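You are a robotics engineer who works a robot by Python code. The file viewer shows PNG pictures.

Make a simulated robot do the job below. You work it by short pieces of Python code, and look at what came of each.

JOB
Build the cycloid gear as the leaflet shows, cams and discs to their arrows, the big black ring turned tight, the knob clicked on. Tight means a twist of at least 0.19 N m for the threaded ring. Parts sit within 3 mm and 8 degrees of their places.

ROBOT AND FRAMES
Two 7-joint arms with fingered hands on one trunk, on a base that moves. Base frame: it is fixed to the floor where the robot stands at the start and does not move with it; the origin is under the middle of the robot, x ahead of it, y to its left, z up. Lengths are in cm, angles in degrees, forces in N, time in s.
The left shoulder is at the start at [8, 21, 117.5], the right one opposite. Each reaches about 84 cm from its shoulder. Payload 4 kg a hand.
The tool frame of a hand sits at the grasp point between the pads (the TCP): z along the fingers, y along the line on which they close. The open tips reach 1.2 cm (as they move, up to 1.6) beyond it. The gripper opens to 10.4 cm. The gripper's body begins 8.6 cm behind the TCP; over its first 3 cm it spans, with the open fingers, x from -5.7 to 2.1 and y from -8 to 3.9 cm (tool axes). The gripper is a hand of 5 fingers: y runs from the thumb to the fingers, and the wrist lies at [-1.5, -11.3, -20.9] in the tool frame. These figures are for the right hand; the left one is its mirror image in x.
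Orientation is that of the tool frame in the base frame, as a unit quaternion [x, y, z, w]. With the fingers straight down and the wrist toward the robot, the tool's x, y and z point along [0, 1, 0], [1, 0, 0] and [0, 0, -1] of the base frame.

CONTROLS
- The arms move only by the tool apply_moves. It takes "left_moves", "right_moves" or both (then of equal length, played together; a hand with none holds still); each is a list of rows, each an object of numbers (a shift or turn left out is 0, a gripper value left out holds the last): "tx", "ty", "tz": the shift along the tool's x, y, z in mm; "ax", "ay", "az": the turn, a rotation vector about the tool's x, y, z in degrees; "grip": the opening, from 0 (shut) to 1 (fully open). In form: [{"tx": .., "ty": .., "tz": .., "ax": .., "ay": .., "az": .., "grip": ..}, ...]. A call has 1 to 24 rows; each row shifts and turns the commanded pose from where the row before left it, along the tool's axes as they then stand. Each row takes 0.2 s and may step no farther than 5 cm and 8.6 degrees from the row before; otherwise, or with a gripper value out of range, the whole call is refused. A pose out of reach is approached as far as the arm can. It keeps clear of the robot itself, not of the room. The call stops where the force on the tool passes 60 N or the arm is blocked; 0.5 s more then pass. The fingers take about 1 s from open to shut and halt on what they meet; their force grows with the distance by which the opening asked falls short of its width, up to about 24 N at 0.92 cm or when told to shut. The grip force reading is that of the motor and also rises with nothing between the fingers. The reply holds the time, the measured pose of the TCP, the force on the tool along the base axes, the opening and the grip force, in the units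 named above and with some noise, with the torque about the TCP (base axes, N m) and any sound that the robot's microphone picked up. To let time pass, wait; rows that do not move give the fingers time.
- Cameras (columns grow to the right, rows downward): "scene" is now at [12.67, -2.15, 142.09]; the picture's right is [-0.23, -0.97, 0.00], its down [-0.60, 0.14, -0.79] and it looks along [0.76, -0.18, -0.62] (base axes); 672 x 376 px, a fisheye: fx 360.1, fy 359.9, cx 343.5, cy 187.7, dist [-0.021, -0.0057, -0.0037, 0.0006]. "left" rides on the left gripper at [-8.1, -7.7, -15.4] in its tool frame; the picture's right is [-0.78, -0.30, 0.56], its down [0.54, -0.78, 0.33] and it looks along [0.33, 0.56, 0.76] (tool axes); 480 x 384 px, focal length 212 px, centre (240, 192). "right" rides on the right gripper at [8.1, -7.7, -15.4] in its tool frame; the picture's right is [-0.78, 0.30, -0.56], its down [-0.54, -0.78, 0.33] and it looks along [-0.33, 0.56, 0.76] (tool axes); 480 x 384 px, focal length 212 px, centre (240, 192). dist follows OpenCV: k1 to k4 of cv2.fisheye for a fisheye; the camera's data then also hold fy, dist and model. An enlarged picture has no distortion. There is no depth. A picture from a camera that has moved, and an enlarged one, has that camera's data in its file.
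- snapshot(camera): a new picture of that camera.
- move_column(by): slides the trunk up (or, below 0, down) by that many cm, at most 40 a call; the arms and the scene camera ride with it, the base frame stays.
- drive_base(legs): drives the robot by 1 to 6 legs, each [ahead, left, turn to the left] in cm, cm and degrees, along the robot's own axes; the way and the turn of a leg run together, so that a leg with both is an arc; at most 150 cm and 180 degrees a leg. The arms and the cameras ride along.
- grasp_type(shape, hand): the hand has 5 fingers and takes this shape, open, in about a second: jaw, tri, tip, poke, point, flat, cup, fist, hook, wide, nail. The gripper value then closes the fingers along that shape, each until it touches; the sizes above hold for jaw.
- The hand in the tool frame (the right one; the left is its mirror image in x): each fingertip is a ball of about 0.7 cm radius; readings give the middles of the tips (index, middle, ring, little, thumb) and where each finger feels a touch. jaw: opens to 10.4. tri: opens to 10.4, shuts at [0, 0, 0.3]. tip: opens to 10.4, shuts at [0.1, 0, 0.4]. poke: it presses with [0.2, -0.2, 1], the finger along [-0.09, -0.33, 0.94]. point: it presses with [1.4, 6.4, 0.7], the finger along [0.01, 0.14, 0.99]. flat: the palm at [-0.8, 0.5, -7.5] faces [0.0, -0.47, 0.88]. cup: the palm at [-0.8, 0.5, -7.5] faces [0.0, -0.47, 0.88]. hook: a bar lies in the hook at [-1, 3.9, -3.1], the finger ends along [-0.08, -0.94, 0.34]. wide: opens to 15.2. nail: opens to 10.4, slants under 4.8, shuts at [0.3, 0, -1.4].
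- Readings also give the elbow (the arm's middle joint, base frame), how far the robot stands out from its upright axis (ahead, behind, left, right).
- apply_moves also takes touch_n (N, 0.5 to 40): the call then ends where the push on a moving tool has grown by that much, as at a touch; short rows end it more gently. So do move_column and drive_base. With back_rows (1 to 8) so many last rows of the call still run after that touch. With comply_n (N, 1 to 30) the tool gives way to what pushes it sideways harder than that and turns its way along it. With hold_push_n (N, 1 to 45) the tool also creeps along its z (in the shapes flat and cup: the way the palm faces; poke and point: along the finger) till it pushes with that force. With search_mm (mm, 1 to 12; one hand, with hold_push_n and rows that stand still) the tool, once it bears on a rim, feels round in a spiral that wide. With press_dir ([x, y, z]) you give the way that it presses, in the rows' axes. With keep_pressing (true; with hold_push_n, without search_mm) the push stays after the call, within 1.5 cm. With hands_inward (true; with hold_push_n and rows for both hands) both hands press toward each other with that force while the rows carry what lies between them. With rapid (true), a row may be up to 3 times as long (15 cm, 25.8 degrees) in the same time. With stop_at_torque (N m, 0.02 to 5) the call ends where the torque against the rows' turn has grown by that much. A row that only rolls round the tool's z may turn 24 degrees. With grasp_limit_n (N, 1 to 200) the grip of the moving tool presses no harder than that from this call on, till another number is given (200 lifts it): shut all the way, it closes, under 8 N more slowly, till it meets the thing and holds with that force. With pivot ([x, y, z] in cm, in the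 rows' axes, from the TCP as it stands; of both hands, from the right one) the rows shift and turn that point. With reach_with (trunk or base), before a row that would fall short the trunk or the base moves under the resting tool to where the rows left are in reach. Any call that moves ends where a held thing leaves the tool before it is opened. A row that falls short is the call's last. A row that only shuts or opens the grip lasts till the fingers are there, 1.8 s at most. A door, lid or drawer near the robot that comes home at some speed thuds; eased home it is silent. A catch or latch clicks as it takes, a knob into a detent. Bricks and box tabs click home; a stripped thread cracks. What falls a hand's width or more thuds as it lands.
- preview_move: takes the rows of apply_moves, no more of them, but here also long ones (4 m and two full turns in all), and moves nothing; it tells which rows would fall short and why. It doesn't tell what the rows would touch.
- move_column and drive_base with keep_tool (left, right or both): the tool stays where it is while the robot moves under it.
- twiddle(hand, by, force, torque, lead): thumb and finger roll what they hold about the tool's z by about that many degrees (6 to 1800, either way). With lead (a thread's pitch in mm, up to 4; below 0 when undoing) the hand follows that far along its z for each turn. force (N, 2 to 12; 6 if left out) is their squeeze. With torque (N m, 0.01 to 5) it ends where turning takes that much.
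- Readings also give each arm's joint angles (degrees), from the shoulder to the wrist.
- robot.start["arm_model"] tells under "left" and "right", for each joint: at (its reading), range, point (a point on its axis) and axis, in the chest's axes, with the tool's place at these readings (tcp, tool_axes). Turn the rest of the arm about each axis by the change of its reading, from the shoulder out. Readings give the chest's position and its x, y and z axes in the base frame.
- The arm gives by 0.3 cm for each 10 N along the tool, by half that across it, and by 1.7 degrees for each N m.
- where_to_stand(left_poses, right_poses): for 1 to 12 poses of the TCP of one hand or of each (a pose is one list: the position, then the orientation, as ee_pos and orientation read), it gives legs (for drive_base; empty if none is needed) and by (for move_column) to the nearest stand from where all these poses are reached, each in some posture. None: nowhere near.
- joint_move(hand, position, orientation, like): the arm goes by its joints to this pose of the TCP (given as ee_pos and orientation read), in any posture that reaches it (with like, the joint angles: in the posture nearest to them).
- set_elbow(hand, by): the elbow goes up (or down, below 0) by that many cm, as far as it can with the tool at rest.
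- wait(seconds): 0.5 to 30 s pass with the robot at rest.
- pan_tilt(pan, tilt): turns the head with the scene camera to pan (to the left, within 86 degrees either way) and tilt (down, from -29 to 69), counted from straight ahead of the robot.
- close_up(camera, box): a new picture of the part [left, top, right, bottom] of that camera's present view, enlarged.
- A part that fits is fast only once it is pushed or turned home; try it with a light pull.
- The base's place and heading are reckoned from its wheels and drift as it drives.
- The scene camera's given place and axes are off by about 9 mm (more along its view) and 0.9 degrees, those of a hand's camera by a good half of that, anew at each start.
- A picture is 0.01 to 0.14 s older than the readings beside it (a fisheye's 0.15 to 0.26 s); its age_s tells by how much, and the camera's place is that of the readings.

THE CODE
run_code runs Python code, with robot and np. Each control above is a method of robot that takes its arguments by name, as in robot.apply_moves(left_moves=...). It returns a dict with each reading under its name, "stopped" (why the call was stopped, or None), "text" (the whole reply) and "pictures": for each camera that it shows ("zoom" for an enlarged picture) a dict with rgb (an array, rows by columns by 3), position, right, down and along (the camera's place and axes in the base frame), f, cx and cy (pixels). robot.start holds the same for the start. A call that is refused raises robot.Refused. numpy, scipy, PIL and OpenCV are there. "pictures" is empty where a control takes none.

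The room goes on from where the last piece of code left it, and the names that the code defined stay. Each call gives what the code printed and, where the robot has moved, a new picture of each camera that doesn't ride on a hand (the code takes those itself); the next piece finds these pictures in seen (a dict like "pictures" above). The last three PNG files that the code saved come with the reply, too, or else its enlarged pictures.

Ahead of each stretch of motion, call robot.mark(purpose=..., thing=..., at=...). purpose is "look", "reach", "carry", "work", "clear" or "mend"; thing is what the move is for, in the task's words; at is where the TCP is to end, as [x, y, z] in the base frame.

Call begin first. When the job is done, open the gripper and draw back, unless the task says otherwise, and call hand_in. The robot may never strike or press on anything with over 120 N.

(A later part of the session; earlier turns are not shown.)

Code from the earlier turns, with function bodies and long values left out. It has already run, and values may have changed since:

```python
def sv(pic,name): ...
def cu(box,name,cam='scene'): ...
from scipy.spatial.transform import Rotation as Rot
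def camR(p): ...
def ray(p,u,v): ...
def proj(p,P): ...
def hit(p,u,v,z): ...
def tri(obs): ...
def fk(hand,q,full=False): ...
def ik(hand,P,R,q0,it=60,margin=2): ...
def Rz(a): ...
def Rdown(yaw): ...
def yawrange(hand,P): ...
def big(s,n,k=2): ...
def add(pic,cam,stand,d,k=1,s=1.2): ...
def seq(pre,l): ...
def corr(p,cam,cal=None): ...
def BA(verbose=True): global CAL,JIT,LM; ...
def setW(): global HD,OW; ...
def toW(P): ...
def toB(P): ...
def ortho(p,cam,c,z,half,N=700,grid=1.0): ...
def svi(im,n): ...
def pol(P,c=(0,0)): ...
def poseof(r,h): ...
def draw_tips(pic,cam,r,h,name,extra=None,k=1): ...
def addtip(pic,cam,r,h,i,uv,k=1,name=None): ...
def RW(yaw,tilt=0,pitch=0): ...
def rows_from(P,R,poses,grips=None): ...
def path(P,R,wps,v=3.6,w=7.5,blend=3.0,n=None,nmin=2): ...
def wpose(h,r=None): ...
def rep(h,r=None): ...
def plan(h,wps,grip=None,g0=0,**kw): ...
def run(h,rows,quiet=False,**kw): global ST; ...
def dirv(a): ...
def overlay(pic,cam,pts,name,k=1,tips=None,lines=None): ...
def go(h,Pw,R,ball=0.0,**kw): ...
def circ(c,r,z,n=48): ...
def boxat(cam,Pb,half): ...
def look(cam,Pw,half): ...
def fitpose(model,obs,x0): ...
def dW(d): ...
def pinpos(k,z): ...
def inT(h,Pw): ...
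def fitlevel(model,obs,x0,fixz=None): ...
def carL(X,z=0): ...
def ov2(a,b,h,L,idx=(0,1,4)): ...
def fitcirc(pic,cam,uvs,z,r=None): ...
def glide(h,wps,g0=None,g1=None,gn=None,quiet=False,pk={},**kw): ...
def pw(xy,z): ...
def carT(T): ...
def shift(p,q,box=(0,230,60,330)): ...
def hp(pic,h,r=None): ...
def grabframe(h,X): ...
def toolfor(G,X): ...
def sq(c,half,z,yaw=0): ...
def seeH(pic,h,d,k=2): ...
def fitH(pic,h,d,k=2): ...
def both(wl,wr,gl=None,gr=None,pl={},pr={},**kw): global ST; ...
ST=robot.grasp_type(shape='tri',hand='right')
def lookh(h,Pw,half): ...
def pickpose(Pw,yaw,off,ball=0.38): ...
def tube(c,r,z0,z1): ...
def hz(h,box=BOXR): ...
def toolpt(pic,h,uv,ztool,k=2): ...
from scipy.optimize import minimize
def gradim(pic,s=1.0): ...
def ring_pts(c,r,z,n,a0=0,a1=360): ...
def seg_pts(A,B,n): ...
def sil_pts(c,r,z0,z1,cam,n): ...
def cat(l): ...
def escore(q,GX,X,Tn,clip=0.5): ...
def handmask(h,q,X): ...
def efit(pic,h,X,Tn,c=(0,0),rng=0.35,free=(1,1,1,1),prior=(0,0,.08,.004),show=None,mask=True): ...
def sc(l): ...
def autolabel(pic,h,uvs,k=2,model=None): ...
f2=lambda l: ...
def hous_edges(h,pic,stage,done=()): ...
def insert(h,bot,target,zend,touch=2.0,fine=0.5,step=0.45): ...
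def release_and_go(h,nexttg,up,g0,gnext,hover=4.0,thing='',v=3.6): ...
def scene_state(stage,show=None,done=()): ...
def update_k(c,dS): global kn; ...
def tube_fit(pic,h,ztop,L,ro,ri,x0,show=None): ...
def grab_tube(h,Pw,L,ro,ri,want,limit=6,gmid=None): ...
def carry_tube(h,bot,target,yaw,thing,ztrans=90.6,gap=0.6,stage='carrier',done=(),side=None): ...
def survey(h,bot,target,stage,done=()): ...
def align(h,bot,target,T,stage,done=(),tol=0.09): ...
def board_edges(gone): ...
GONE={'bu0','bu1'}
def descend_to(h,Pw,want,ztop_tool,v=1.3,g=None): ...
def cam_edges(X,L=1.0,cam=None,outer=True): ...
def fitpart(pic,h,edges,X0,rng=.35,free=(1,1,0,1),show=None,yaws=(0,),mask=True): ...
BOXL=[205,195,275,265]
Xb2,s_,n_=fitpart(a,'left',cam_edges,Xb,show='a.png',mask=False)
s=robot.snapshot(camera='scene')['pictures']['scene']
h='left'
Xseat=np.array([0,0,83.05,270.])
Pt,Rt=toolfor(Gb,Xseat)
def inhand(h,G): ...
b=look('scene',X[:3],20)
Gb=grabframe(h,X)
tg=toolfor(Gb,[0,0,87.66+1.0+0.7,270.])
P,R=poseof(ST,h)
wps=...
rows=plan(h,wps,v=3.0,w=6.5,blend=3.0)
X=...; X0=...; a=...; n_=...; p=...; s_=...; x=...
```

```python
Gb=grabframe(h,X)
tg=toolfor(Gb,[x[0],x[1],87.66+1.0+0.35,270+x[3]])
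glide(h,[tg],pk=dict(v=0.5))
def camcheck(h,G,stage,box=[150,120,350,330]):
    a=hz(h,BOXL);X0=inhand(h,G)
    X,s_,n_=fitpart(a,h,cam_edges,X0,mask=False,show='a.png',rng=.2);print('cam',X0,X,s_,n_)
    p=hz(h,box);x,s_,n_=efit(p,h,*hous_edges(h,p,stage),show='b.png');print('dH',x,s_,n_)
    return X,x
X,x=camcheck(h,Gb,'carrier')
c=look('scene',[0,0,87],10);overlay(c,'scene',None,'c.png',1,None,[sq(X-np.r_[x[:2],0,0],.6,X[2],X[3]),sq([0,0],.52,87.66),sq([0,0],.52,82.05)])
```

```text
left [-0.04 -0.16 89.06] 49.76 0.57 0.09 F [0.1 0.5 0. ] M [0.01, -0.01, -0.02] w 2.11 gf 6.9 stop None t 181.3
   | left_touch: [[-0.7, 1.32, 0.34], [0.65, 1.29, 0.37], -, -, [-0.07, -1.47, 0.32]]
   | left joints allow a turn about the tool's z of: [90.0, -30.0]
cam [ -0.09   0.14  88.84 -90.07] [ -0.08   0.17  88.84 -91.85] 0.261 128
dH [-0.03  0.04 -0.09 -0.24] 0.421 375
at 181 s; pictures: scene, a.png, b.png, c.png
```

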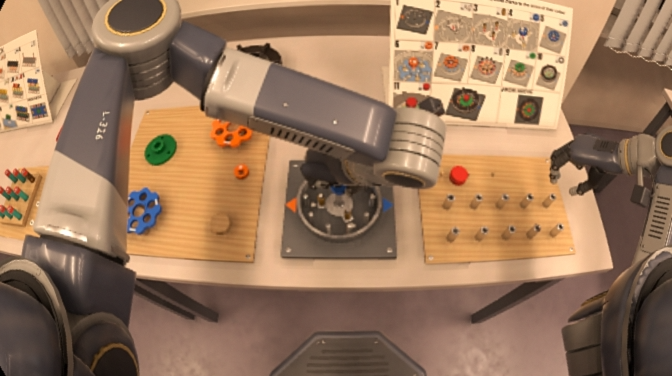

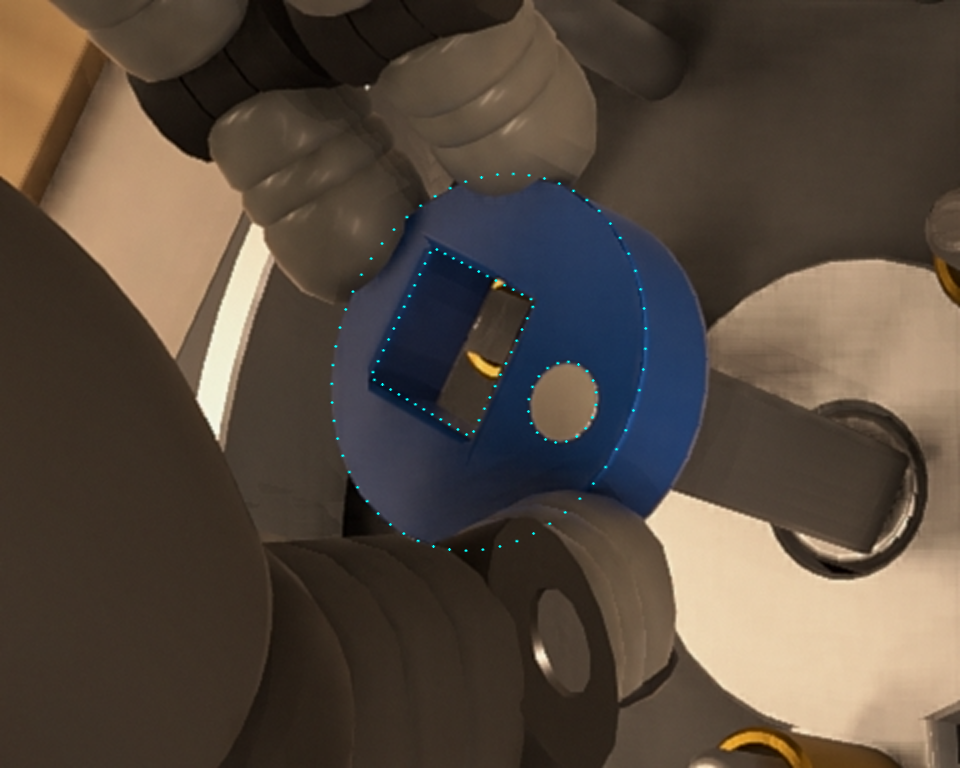

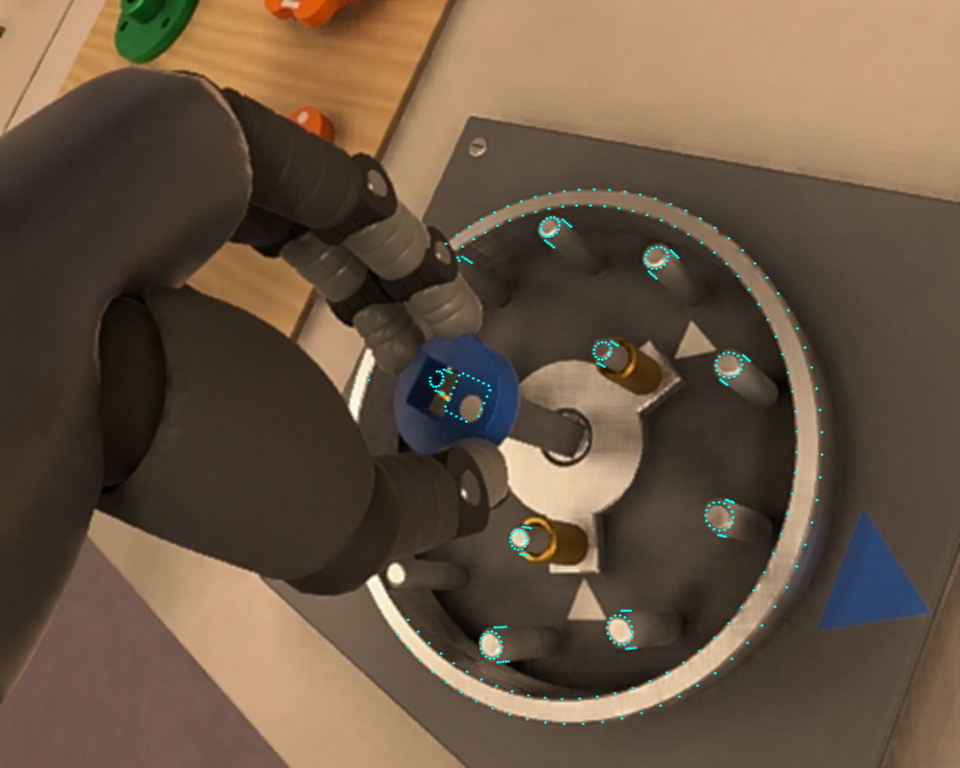

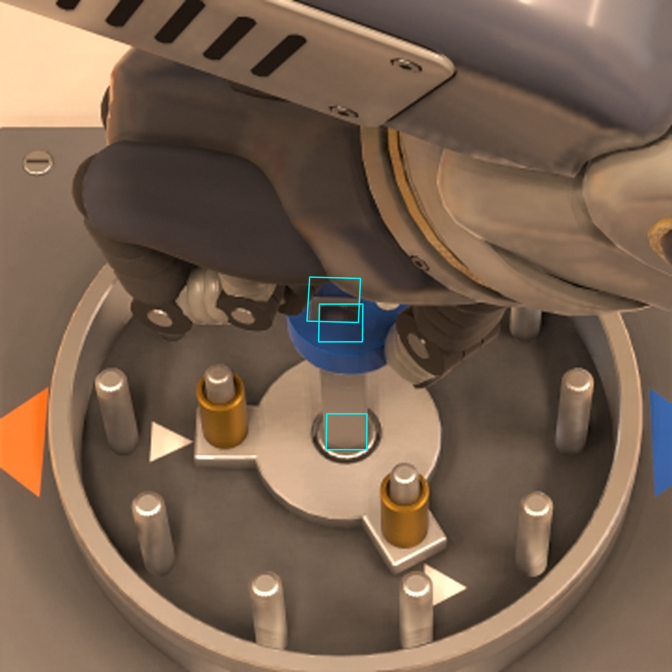

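```python
Gb=grabframe(h,X)
P,R=poseof(ST,h)
ps=[toolfor(Gb,[x[0],x[1]+0.02,z,X[3]+1.0]) for z in (88.8,88.65,88.45,88.25,88.0,87.6,87.2)]
run(h,rows_from(P,R,ps),touch_n=2.0)
X,x=camcheck(h,Gb,'carrier')
```

```text
left [ 0.02 -0.34 87.55] 50.53 0.56 -0.16 F [-0.4  0.4 -0.1] M [-0.02, -0.01, 0.01] w 2.11 gf 5.9 stop None t 183.1
   | left_touch: [[-0.61, 1.34, 0.35], [0.58, 1.29, 0.3], -, -, [-0.06, -1.54, 0.3]]
   | left joints allow a turn about the tool's z of: [100.0, -30.0]
cam [ -0.02  -0.01  87.33 -91.08] [ -0.03  -0.01  87.33 -90.18] 0.277 128
dH [ 0.02  0.02  0.06 -0.22] 0.432 318
at 183 s; pictures: scene, a.png, b.png
```

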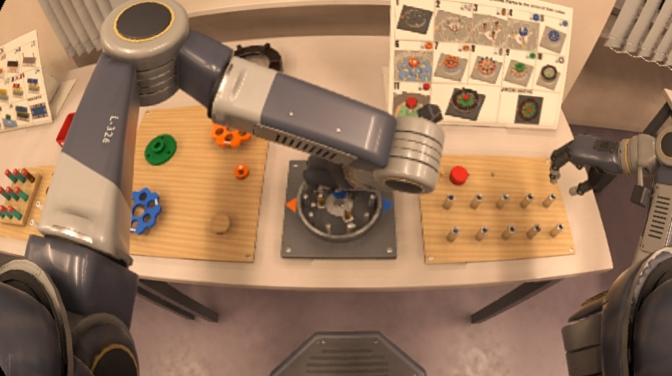

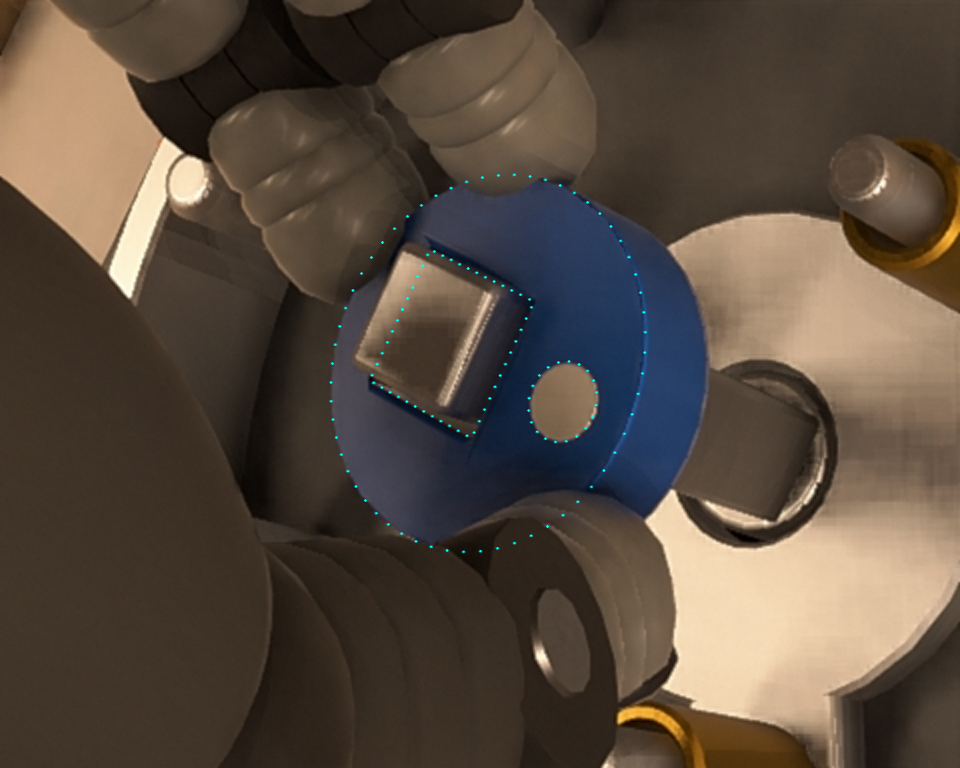

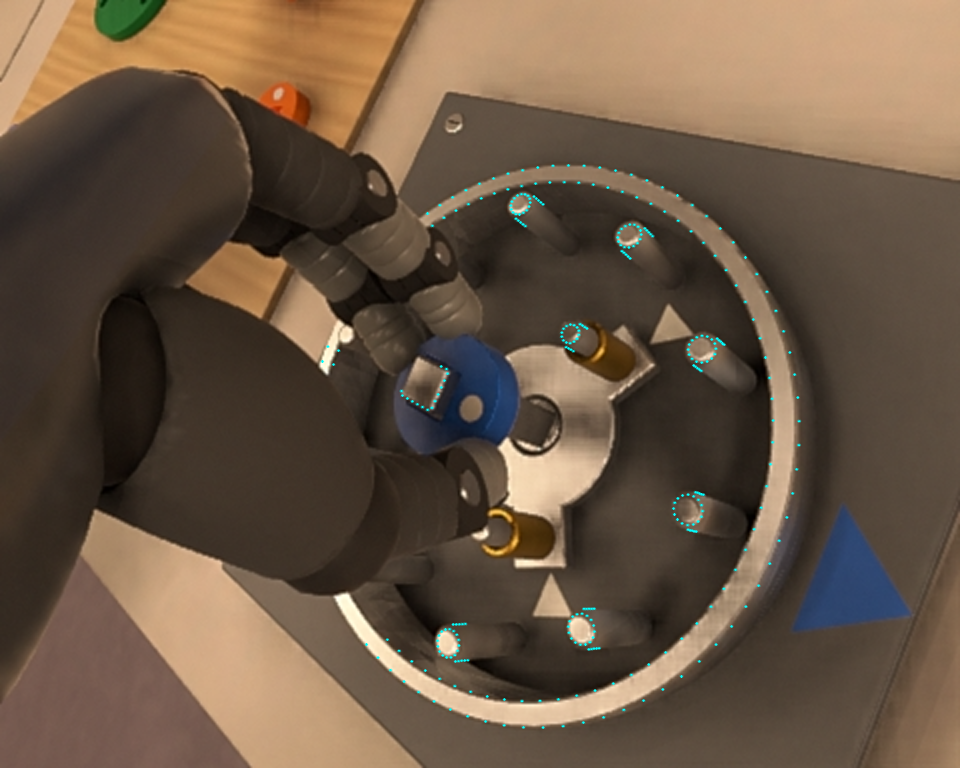

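```python
P,R=poseof(ST,h)
dz=[-0.5*k for k in range(1,7)]+[-3.35,-3.65,-3.9]
run(h,rows_from(P,R,[(P+[0,0,d],R) for d in dz]),touch_n=2.0)
X,x=camcheck(h,Gb,'carrier')
c=look('scene',[0,0,84],18);sv(c,'c.png')
```

```text
left [-0.01 -0.28 83.69] 50.53 0.46 -0.11 F [ 0.2 -0.5  0.7] M [0.05, 0.01, -0.01] w 2.11 gf 6.7 stop None t 185.3
   | left_touch: [[-0.77, 1.26, 0.4], [0.56, 1.35, 0.36], -, -, [-0.12, -1.43, 0.31]]
   | left joints allow a turn about the tool's z of: [360.0, -40.0]
cam [ -0.05   0.04  83.47 -91.08] [ -0.08   0.01  83.47 -88.8 ] 0.261 128
dH [-0.06 -0.01  0.1  -0.11] 0.403 291
at 185 s; pictures: scene, a.png, b.png, c.png
```

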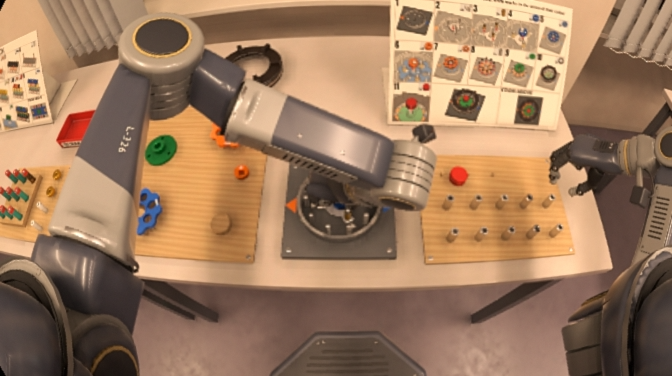

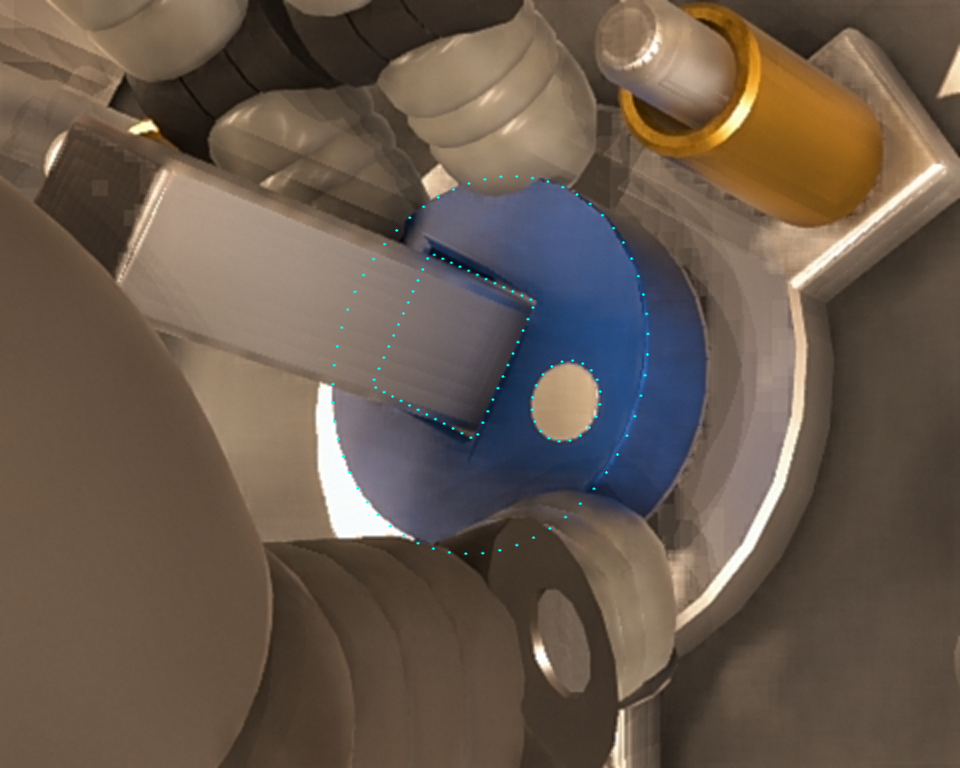

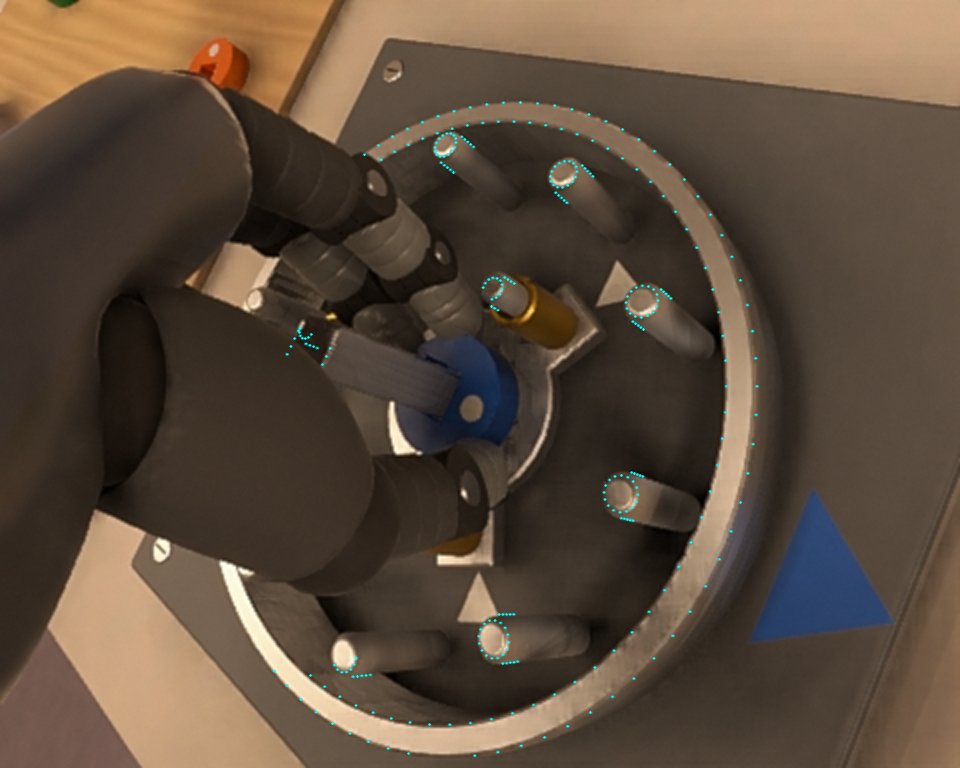

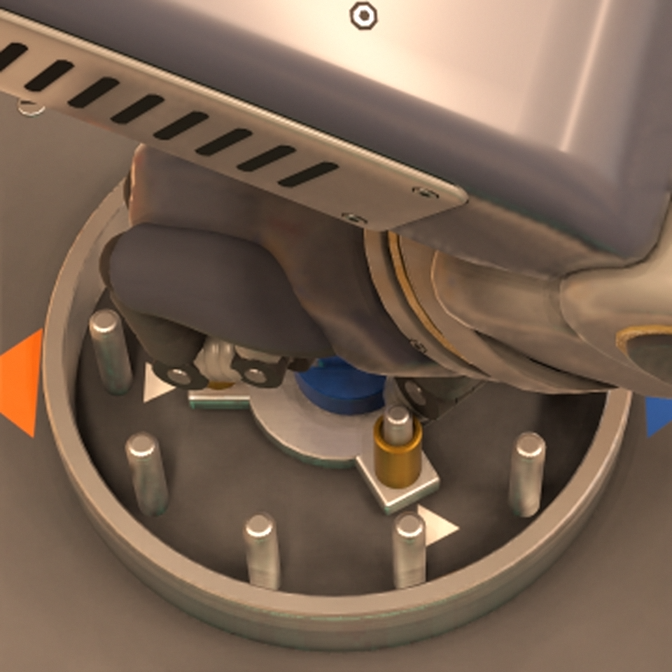

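```python
def cyc(rr,n=720,R_=5.8,E=.35):
    t=np.linspace(0,2*np.pi,n,endpoint=False)
    Pp=np.c_[R_*np.cos(t)-E*np.cos(10*t),R_*np.sin(t)-E*np.sin(10*t)]
    T=np.c_[-R_*np.sin(t)+10*E*np.sin(10*t),R_*np.cos(t)-10*E*np.cos(10*t)];T/=np.linalg.norm(T,axis=1)[:,None]
    N=np.c_[T[:,1],-T[:,0]]
    return Pp-rr*N,T
def disc_edges(X,rr=1.0,parts='ohc'):
    """X=[u,v,ztop,direction of a mark]"""
    o=np.array(X[:3],float);Rr=Rz(X[3]);l=[]
    if 'o' in parts:
        p,T=cyc(rr,216);l.append((np.c_[p,np.zeros(len(p))]@Rr.T+o,np.c_[T,np.zeros(len(p))]@Rr.T))
    if 'h' in parts: l+=[ring_pts(o+Rr@(3.1*dirv(60*k)),1.025,X[2],30) for k in range(6)]
    return cat(l)
pins=np.array([5.8*dirv(18+36*k)[:2] for k in range(10)])
def graspgeo(C,mark,holeang,yaw,re=0.53,lat=0.0):
    """ball centres for thumb in the hole at holeang and two fingers on the rim"""
    y=dirv(yaw)[:2];xx=dirv(yaw+90)[:2]
    hc=np.array(C)+3.1*dirv(holeang)[:2];th=hc+(1.025-.6)*y+lat*xx
    cur=cyc(1.0-re,7200)[0]@Rz(mark)[:2,:2].T+C;o=[]
    for s in(-.85,.85):
        d=cur-th;m=(d@y>2);i=np.argmin(np.abs(d@xx-s)+100*~m);o.append(cur[i])
    return th,o,[np.linalg.norm(pins-b,axis=1).min() for b in o],[(b-th)@y for b in o]
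for re in(.53,.68):
  print('re',re)
  for yaw in list(range(72,84))+[88,90,92]:
    th,o,dd,al=graspgeo(np.array([0,-.35]),270,270,yaw,re);print(yaw,np.round(o,2).tolist(),np.round(dd,2),np.round(al,2))
print('orange')
for yaw in range(230,246):
    th,o,dd,al=graspgeo(np.array([0,.35]),90,30,yaw);print(yaw,np.round(o,2).tolist(),np.round(dd,2),np.round(al,2))
c=look('scene',[17.8,22.9,82.8],28);sv(c,'c.png')
```

```text
re 0.53
72 [[3.38, 4.19], [1.64, 4.35]] [0.51 1.8 ] [7.88 7.51]
73 [[3.25, 4.25], [1.52, 4.43]] [0.47 1.91] [7.89 7.56]
74 [[3.11, 4.3], [1.41, 4.54]] [0.49 1.89] [7.88 7.64]
75 [[2.97, 4.34], [1.3, 4.67]] [0.57 1.72] [7.87 7.76]
76 [[2.82, 4.37], [1.18, 4.81]] [0.67 1.54] [7.84 7.87]
77 [[2.68, 4.38], [1.06, 4.93]] [0.79 1.37] [7.8  7.98]
78 [[2.53, 4.37], [0.94, 5.03]] [0.93 1.21] [7.76 8.07]
79 [[2.38, 4.36], [0.8, 5.12]] [1.08 1.05] [7.69 8.14]
80 [[2.24, 4.33], [0.66, 5.19]] [1.23 0.9 ] [7.63 8.2 ]
81 [[2.09, 4.3], [0.52, 5.25]] [1.38 0.76] [7.56 8.25]
82 [[1.94, 4.29], [0.37, 5.29]] [1.52 0.63] [7.51 8.28]
83 [[1.81, 4.3], [0.22, 5.32]] [1.65 0.53] [7.49 8.3 ]
88 [[1.14, 4.86], [-0.55, 5.24]] [1.48 0.78] [7.91 8.24]
90 [[0.85, 5.09], [-0.85, 5.09]] [1.11 1.11] [8.11 8.11]
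92 [[0.55, 5.24], [-1.14, 4.86]] [0.78 1.48] [8.24 7.91]
re 0.68
72 [[3.42, 4.33], [1.69, 4.5]] [0.36 1.73] [8.03 7.66]
73 [[3.29, 4.4], [1.57, 4.59]] [0.32 1.84] [8.04 7.72]
74 [[3.15, 4.45], [1.46, 4.71]] [0.36 1.82] [8.03 7.82]
75 [[3.0, 4.49], [1.34, 4.85]] [0.45 1.65] [8.02 7.94]
76 [[2.86, 4.51], [1.22, 4.98]] [0.58 1.47] [7.99 8.05]
77 [[2.72, 4.53], [1.1, 5.1]] [0.71 1.31] [7.96 8.15]
78 [[2.56, 4.53], [0.97, 5.19]] [0.86 1.14] [7.91 8.23]
79 [[2.41, 4.51], [0.83, 5.27]] [1.01 0.98] [7.85 8.3 ]
80 [[2.26, 4.49], [0.68, 5.34]] [1.16 0.82] [7.79 8.35]
81 [[2.11, 4.46], [0.54, 5.4]] [1.32 0.67] [7.72 8.4 ]
82 [[1.97, 4.44], [0.39, 5.44]] [1.47 0.54] [7.66 8.43]
83 [[1.83, 4.45], [0.24, 5.46]] [1.6  0.41] [7.64 8.45]
88 [[1.15, 5.05], [-0.54, 5.4]] [1.37 0.67] [8.11 8.4 ]
90 [[0.85, 5.26], [-0.85, 5.26]] [1.01 1.01] [8.29 8.29]
92 [[0.54, 5.4], [-1.15, 5.05]] [0.67 1.37] [8.4  8.11]
orange
230 [[-3.48, -4.12], [-1.52, -4.43]] [0.57 1.91] [8.15 7.13]
231 [[-3.35, -4.2], [-1.42, -4.52]] [0.49 1.91] [8.11 7.15]
232 [[-3.21, -4.27], [-1.33, -4.63]] [0.47 1.78] [8.06 7.19]
233 [[-3.06, -4.32], [-1.25, -4.73]] [0.51 1.64] [8.   7.24]
234 [[-2.91, -4.35], [-1.16, -4.83]] [0.61 1.51] [7.92 7.28]
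235 [[-2.75, -4.37], [-1.06, -4.93]] [0.73 1.37] [7.83 7.32]
236 [[-2.57, -4.38], [-0.96, -5.02]] [0.89 1.23] [7.72 7.35]
237 [[-2.39, -4.36], [-0.84, -5.09]] [1.07 1.1 ] [7.59 7.36]
238 [[-2.21, -4.32], [-0.72, -5.16]] [1.26 0.97] [7.45 7.37]
239 [[-2.03, -4.29], [-0.6, -5.22]] [1.44 0.84] [7.31 7.37]
240 [[-1.87, -4.29], [-0.47, -5.26]] [1.59 0.71] [7.22 7.35]
241 [[-1.74, -4.32], [-0.33, -5.3]] [1.71 0.6 ] [7.16 7.33]
242 [[-1.61, -4.37], [-0.19, -5.32]] [1.83 0.52] [7.13 7.3 ]
243 [[-1.5, -4.45], [-0.04, -5.33]] [1.92 0.47] [7.13 7.26]
244 [[-1.4, -4.54], [0.11, -5.33]] [1.88 0.49] [7.16 7.2 ]
245 [[-1.31, -4.65], [0.26, -5.31]] [1.74 0.56] [7.2  7.13]
at 185 s; pictures: c.png
```

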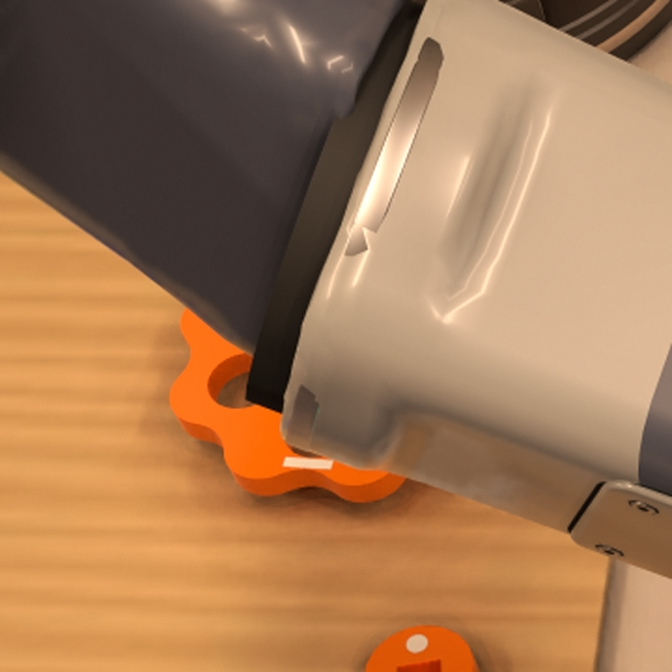

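```python
h='left'
def discgrasp(X,holeang,yaw,along=4.11,dz=0.03,lat=0.0):
    y=dirv(yaw);th=np.r_[X[:2],0]+3.1*dirv(holeang)+.425*y
    return (toB(th+along*y+lat*dirv(yaw+90)+[0,0,X[2]+dz]),RW(yaw))
Xd=np.array([-2.4,40.2,82.8,176.7])
tg=discgrasp(Xd,Xd[3],Xd[3]-270+79,dz=2.6)
P,R=poseof(ST,h)
robot.mark(purpose='clear',thing='blue cam',at=list(P+[0,0,6.3]))
run(h,[dict(grip=0.235),dict(grip=0.265)])
print(ST['left_fingertips'])
a=hz(h,BOXL);X,s_,n_=fitpart(a,h,cam_edges,[0,0,83.05,270],mask=False,show='a.png',rng=.2);print(X,s_)
```

```text
left [-0.01 -0.27 83.7 ] 50.53 0.46 -0.11 F [-0.1  0.6  0.1] M [-0.02, -0.01, -0.04] w 2.54 gf 0.2 stop None t 186.6
   | left_mean force: [0.11, -0.18, 0.07]
   | right_mean force: [0.12, -0.08, -0.03]
   | left joints allow a turn about the tool's z of: [360.0, -40.0]
[[-0.89, 2.09, 0.4], [0.79, 2.13, 0.38], [2.49, -0.59, -5.76], [3.8, -0.8, -6.53], [-0.04, -2.29, 0.42]]
[ -0.02   0.09  83.05 269.77] 0.272
at 187 s; pictures: scene, a.png
```

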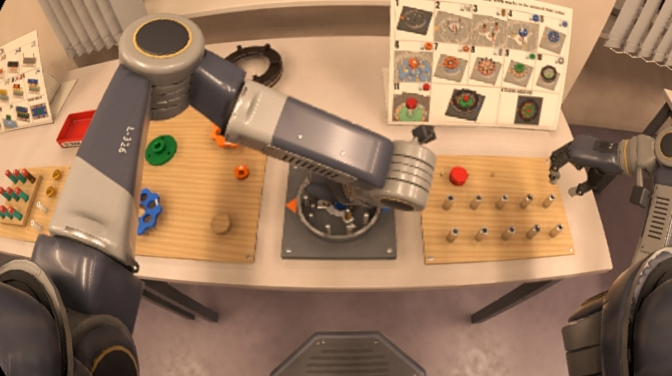

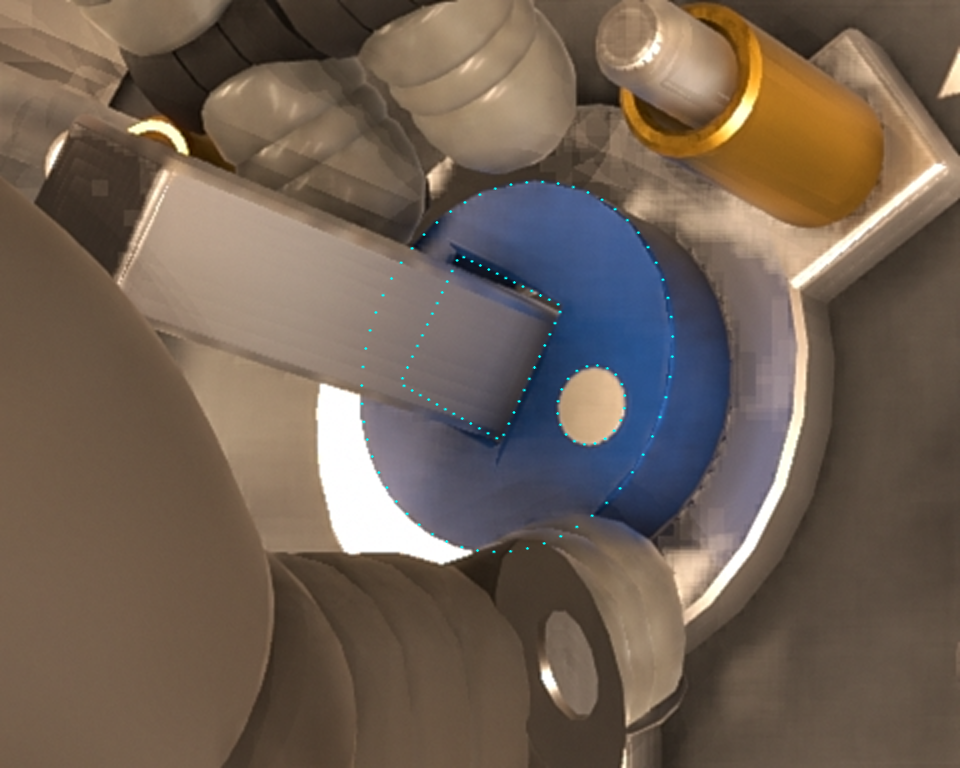

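```python
P,R=poseof(ST,h)
robot.mark(purpose='reach',thing='blue disc',at=list(tg[0]-[0,0,2.57]))
wps=[(P+[0,0,7.3],R),(tg[0]+[0,0,4.5],tg[1]),tg]
ps=path(P,R,wps,v=3.6,w=7.5,blend=1.8);print(len(ps),np.array([toW(p[0]) for p in ps[:8]]))
glide(h,wps,0.265,0.73,gn=(5,-4),pk=dict(v=3.6,w=7.5,blend=1.8))
print(ST['left_fingertips'])
a=hz(h,[150,130,340,320])
X,s_,n_=fitpart(a,h,disc_edges,Xd,show='a.png',rng=.4);print(X,s_,n_)
b=look('scene',Xd[:3]+[0,0,1],32);sv(b,'b.png')
c=look('scene',[0,0,84],32);sv(c,'c.png')
```

```text
17 [[-0.01 -0.27 85.05]
 [-0.01 -0.27 87.75]
 [-0.03  0.25 90.6 ]
 [-0.11  3.24 90.9 ]
 [-0.2   6.61 90.81]
 [-0.3   9.99 90.71]
 [-0.39 13.37 90.62]
 [-0.48 16.74 90.53]]
left [-1.05 39.27 85.2 ] -14.29 -0.16 0.04 F [ 0.4 -0.2  0.3] M [0.03, -0.01, 0.02] w 7.63 gf 0.1 stop None t 191.2
   | left joints allow a turn about the tool's z of: [170.0, 0.0]
[[-0.91, 4.47, 0.42], [0.9, 4.48, 0.48], [2.46, -0.68, -5.63], [3.52, -0.75, -6.2], [0.03, -4.64, 0.31]]
[ -2.28  40.35  82.8  177.3 ] 0.358 262
at 191 s; pictures: scene, a.png, b.png, c.png
```

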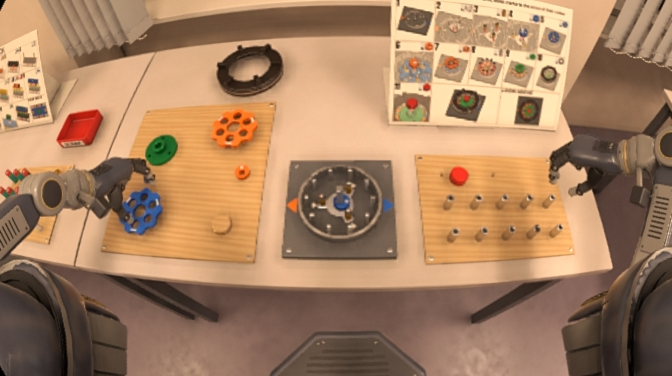

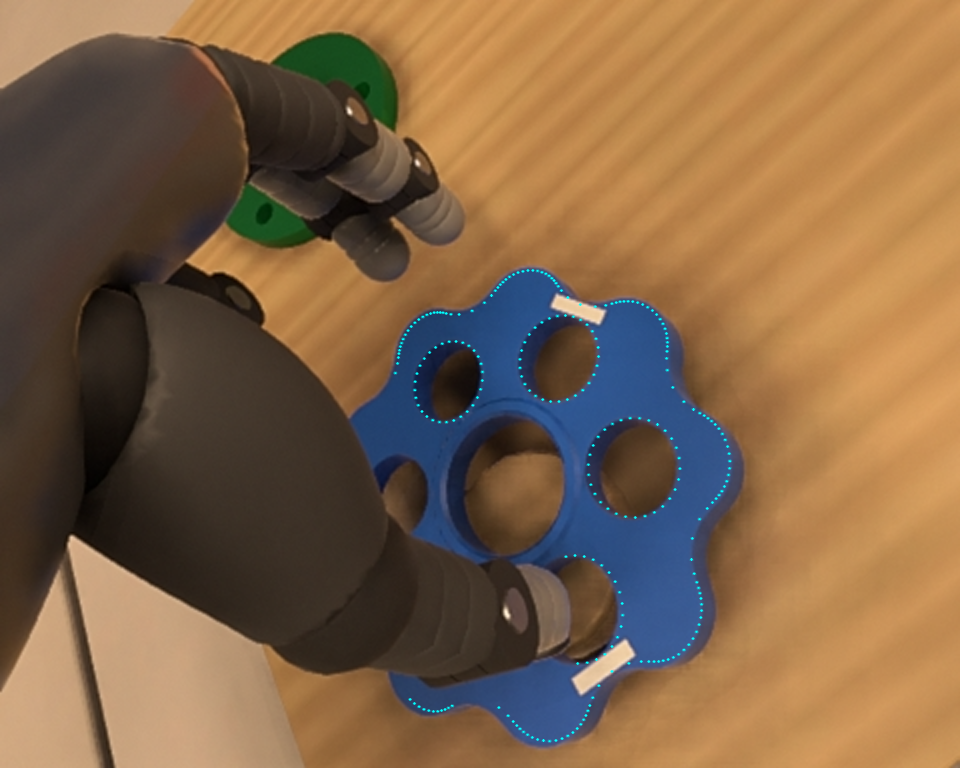

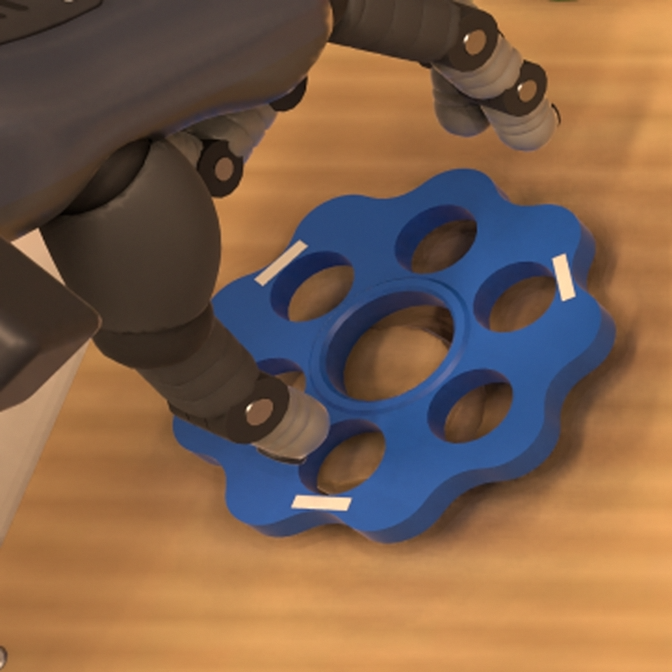

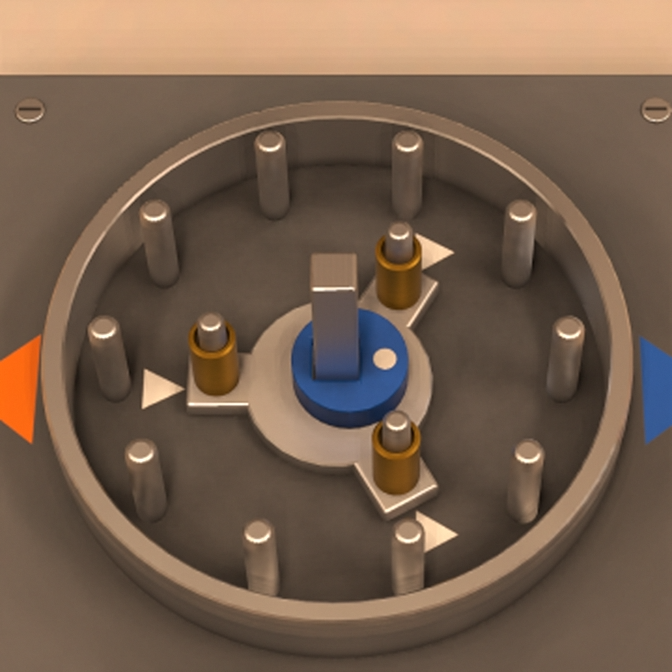

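```python
qa,qb=corr(a,h),corr(b,'scene')
for n,ua,ub in (('thumbIP',(514,608),(258,411)),('idxDIP',(422,163),(527,90)),('idxPIP',(355,108),(474,41))):
    Xp,e=tri([(qa,ua[0]/2,ua[1]/2),(qb,*ub)]);print(n,inT(h,toW(Xp)),e)
for z in(82.6,82.7,82.8,82.9):
  for rr in (0.95,1.0):
    ed=lambda X:disc_edges(X,rr)
    r1=fitpart(a,h,ed,np.r_[X[:2],z,X[3]],rng=.15);r2=fitpart(b,'scene',ed,np.r_[X[:2],z,X[3]],rng=.2);print(z,rr,r1[:2],r2[:2])
a2=lookh(h,X[:3]+[-1.2,0,0],32);big(a2,'a.png')
b2=look('scene',X[:3]+[-1,0,0],14);sv(b2,'b.png')
```

```text
thumbIP [-0.8  -4.98 -1.87] [0.04, 0.04]
idxDIP [-1.65  4.66 -1.29] [0.01, 0.01]
idxPIP [-1.89  4.46 -3.95] [0.01, 0.01]
82.6 0.95 (array([ -2.18,  40.42,  82.6 , 177.23]), np.float64(0.359)) (array([ -2.23,  40.48,  82.6 , 176.84]), np.float64(0.281))
82.6 1.0 (array([ -2.14,  40.38,  82.6 , 177.54]), np.float64(0.306)) (array([ -2.19,  40.51,  82.6 , 176.6 ]), np.float64(0.22))
82.7 0.95 (array([ -2.22,  40.41,  82.7 , 177.02]), np.float64(0.389)) (array([ -2.28,  40.42,  82.7 , 176.79]), np.float64(0.297))
82.7 1.0 (array([ -2.22,  40.37,  82.7 , 177.56]), np.float64(0.33)) (array([ -2.24,  40.43,  82.7 , 176.61]), np.float64(0.227))
82.8 0.95 (array([ -2.26,  40.39,  82.8 , 176.88]), np.float64(0.413)) (array([ -2.34,  40.34,  82.8 , 176.78]), np.float64(0.312))
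82.8 1.0 (array([ -2.28,  40.35,  82.8 , 177.32]), np.float64(0.357)) (array([ -2.3 ,  40.36,  82.8 , 176.73]), np.float64(0.234))
82.9 0.95 (array([ -2.3 ,  40.36,  82.9 , 176.83]), np.float64(0.427)) (array([ -2.39,  40.27,  82.9 , 176.8 ]), np.float64(0.326))
82.9 1.0 (array([ -2.32,  40.34,  82.9 , 177.06]), np.float64(0.385)) (array([ -2.35,  40.28,  82.9 , 176.72]), np.float64(0.241))
at 191 s; pictures: a.png, b.png
```

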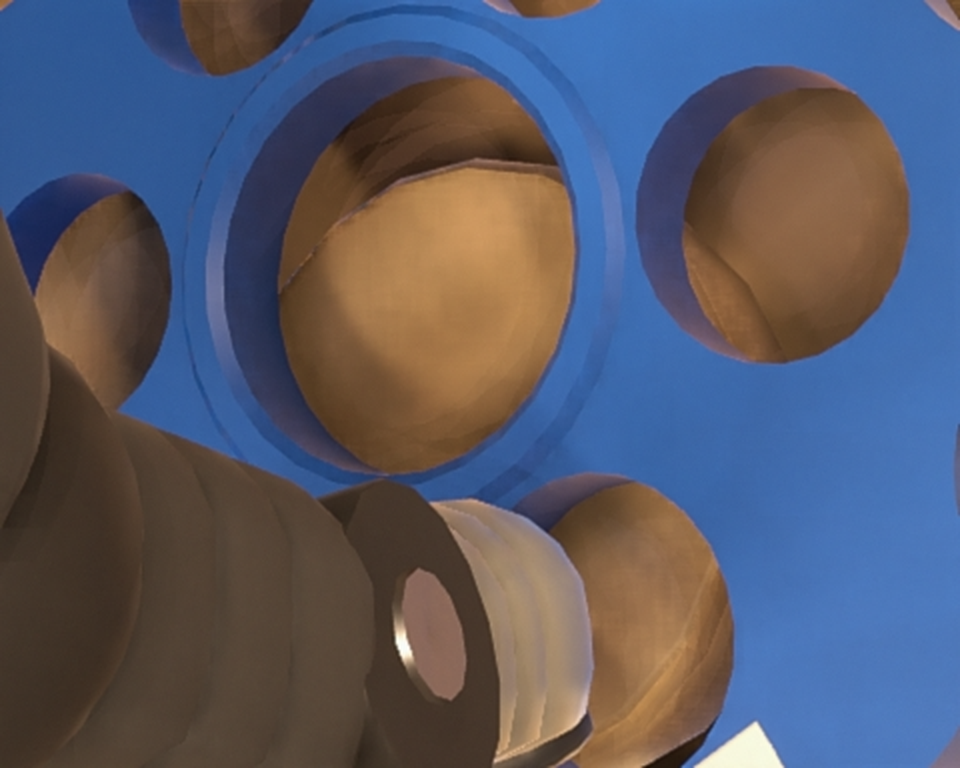

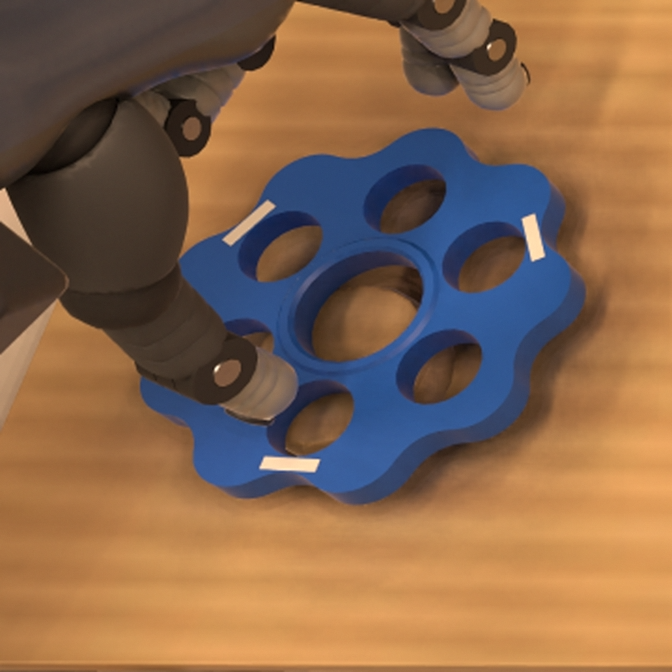

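```python
def multifit(pics,edges,x0,steps,sig=0.03,maskh=None,it=1500):
    """edges(x)->(X,T) in W; pics: list of (pic,cam)"""
    D=[]
    X0,T0=edges(np.array(x0,float))
    for pic,cam in pics:
        q=corr(pic,cam);H,W=pic['rgb'].shape[:2];uv=proj(q,toB(X0));ok=(uv[:,0]>8)&(uv[:,0]<W-8)&(uv[:,1]>8)&(uv[:,1]<H-8)
        if cam!='scene' and maskh is not False: ok&=handmask(cam,q,X0)
        ppc=q['f']/np.linalg.norm(toB(X0.mean(0))-q['position']);D.append((q,gradim(pic,max(.8,sig*ppc)),ok))
    fr=np.nonzero(steps)[0];x0=np.array(x0,float);st=np.array(steps,float)[fr]
    def full(y): x=x0.copy();x[fr]+=y*st;return x
    def f(y):
        X_,T_=edges(full(y));return -np.mean([escore(q,G,X_[ok],T_[ok]).mean() for q,G,ok in D])
    y=np.zeros(len(fr))
    for k in range(2): s=minimize(f,y,method='Nelder-Mead',options=dict(initial_simplex=np.vstack([y,y+np.eye(len(fr))]),xatol=.02,fatol=1e-5,maxiter=it));y=s.x
    return full(y),round(-s.fun,3)
def tiltR(x): return Rot.from_rotvec(np.radians([x[4],x[5],0])).as_matrix()
def disc6(x):
    Xe,Te=disc_edges([0,0,0,x[3]],x[6],'o');l=[(Xe,Te)]+[ring_pts(3.1*dirv(x[3]+60*k),x[7],0,30) for k in range(6)]
    Xe,Te=cat(l);Rt=tiltR(x);return Xe@Rt.T+x[:3],Te@Rt.T
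xa,sa=multifit([(a,h)],disc6,[-2.26,40.39,82.8,176.9,0,0,.93,1.025],[.04,.04,0,.4,.5,.5,.03,.03]);print(xa,sa)
xb,sb=multifit([(b,'scene')],disc6,[-2.34,40.34,82.8,176.9,0,0,.93,1.025],[.04,.04,0,.4,.5,.5,.03,.03]);print(xb,sb)
xc,sc_=multifit([(a,h),(b,'scene')],disc6,[-2.3,40.36,82.8,176.9,0,0,.93,1.025],[.04,.04,.04,.4,.5,.5,.03,.03]);print(xc,sc_)
hc=xa[:3]+3.1*dirv(xa[3]+60)
overlay(a2,h,None,'a.png',2,None,[circ(hc,xa[7],82.8-d) for d in(0,.6,.8,1.0)]+[circ(xa,1.55,82.8-d) for d in(0,.8)])
pts=np.array([(285,288),(395,183),(475,160),(555,168),(688,228),(745,283),(785,360),(715,570),(670,680),(600,745)])/2
for z in(81.6,81.9,82.1): print(z,fitcirc(a2,h,pts,z))
```

```text
[ -2.23  40.41  82.8  176.9    0.51   0.59   0.89   1.02] 0.437
[ -2.33  40.35  82.8  177.01   0.41   0.48   0.9    1.03] 0.361
[ -2.24  40.44  82.69 177.06   0.33   0.43   0.89   1.02] 0.374
81.6 (array([-3.35, 40.92,  2.25]), np.float64(0.22050213372399607))
81.9 (array([-3.47, 40.8 ,  2.21]), np.float64(0.21691332274169772))
82.1 (array([-3.55, 40.72,  2.19]), np.float64(0.21452078218004988))
at 191 s; pictures: a.png
```

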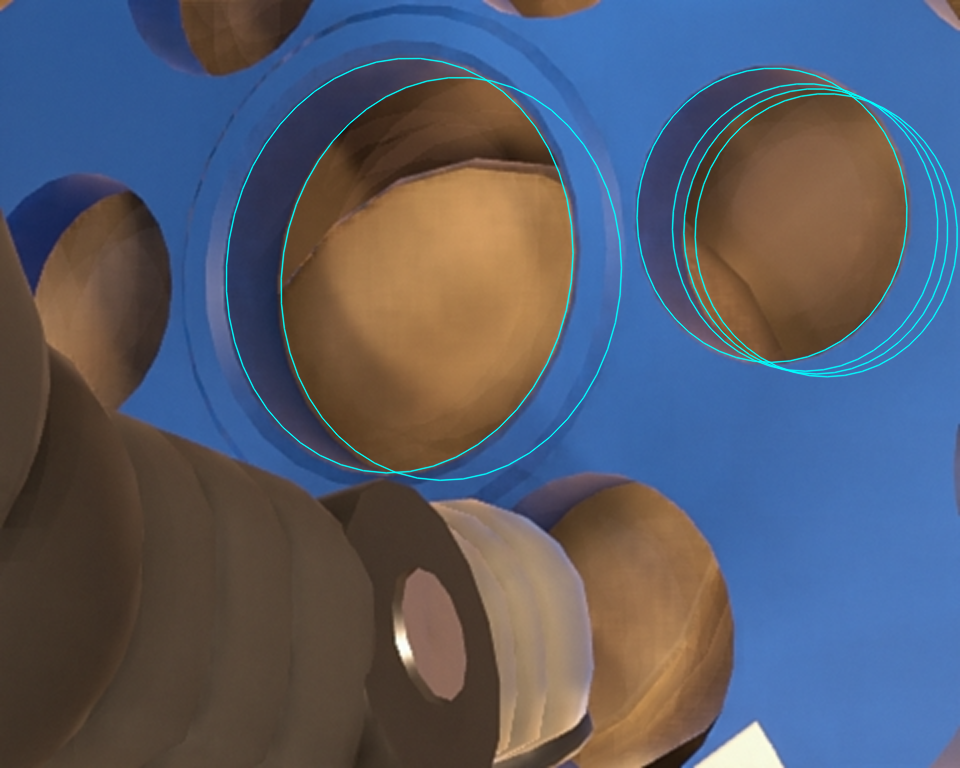

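```python
RR=0.89
def disc_edges(X,rr=RR,parts='ohc'):
    o=np.array(X[:3],float);Rr=Rz(X[3]);l=[]
    if 'o' in parts:
        p,T=cyc(rr,216);l.append((np.c_[p,np.zeros(len(p))]@Rr.T+o,np.c_[T,np.zeros(len(p))]@Rr.T))
    if 'h' in parts: l+=[ring_pts(o+Rr@(3.1*dirv(60*k)),1.025,X[2],30) for k in range(6)]
    return cat(l)
for yaw in (78,78.5,79,79.5,80):
    th,o,dd,al=graspgeo(np.array([0,-.35]),270,270,yaw,.53+.11);print(yaw,np.round(o,2).tolist(),np.round(dd,2),np.round(al,2))
Xd=np.array([-2.23,40.41,82.77,176.9]);Xd=fitpart(a,h,disc_edges,Xd,rng=.1)[0];print(Xd)
yaw=Xd[3]-270+79
tg=discgrasp(Xd,Xd[3],yaw,along=4.64+0.05-0.425,dz=1.3,lat=-0.02)
glide(h,[tg],pk=dict(v=0.8))
a=hz(h,[150,130,340,320]);X,s_,n_=fitpart(a,h,disc_edges,Xd,rng=.3);print(X,s_,n_)
hc=X[:3]+3.1*dirv(X[3]);print('hole in tool',inT(h,hc),ST['left_fingertips'])
b=look('scene',Xd[:3]+[0,0,1],26);ov2(a,b,h,[circ(hc,1.025,X[2])])
```

```text
78 [[2.56, 4.49], [0.96, 5.15]] [0.88 1.16] [7.87 8.19]
78.5 [[2.48, 4.48], [0.89, 5.19]] [0.95 1.08] [7.84 8.22]
79 [[2.41, 4.47], [0.82, 5.23]] [1.03 1.  ] [7.81 8.26]
79.5 [[2.33, 4.46], [0.75, 5.27]] [1.1  0.92] [7.78 8.29]
80 [[2.26, 4.45], [0.68, 5.3]] [1.18 0.84] [7.74 8.31]
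[ -2.22  40.42  82.77 176.72]
left [-0.79 39.4  84.09] -14.13 -0.06 0.1 F [0.  0.8 0.4] M [0.0, 0.01, 0.02] w 7.63 gf 0.0 stop None t 192.3
   | left joints allow a turn about the tool's z of: [170.0, 0.0]
[ -2.26  40.41  82.77 176.87] 0.43 251
hole in tool [ 0.03 -4.72  1.31] [[-0.91, 4.47, 0.42], [0.9, 4.48, 0.48], [2.46, -0.68, -5.63], [3.52, -0.75, -6.2], [0.03, -4.64, 0.31]]
at 192 s; pictures: scene, a.png, b.png
```

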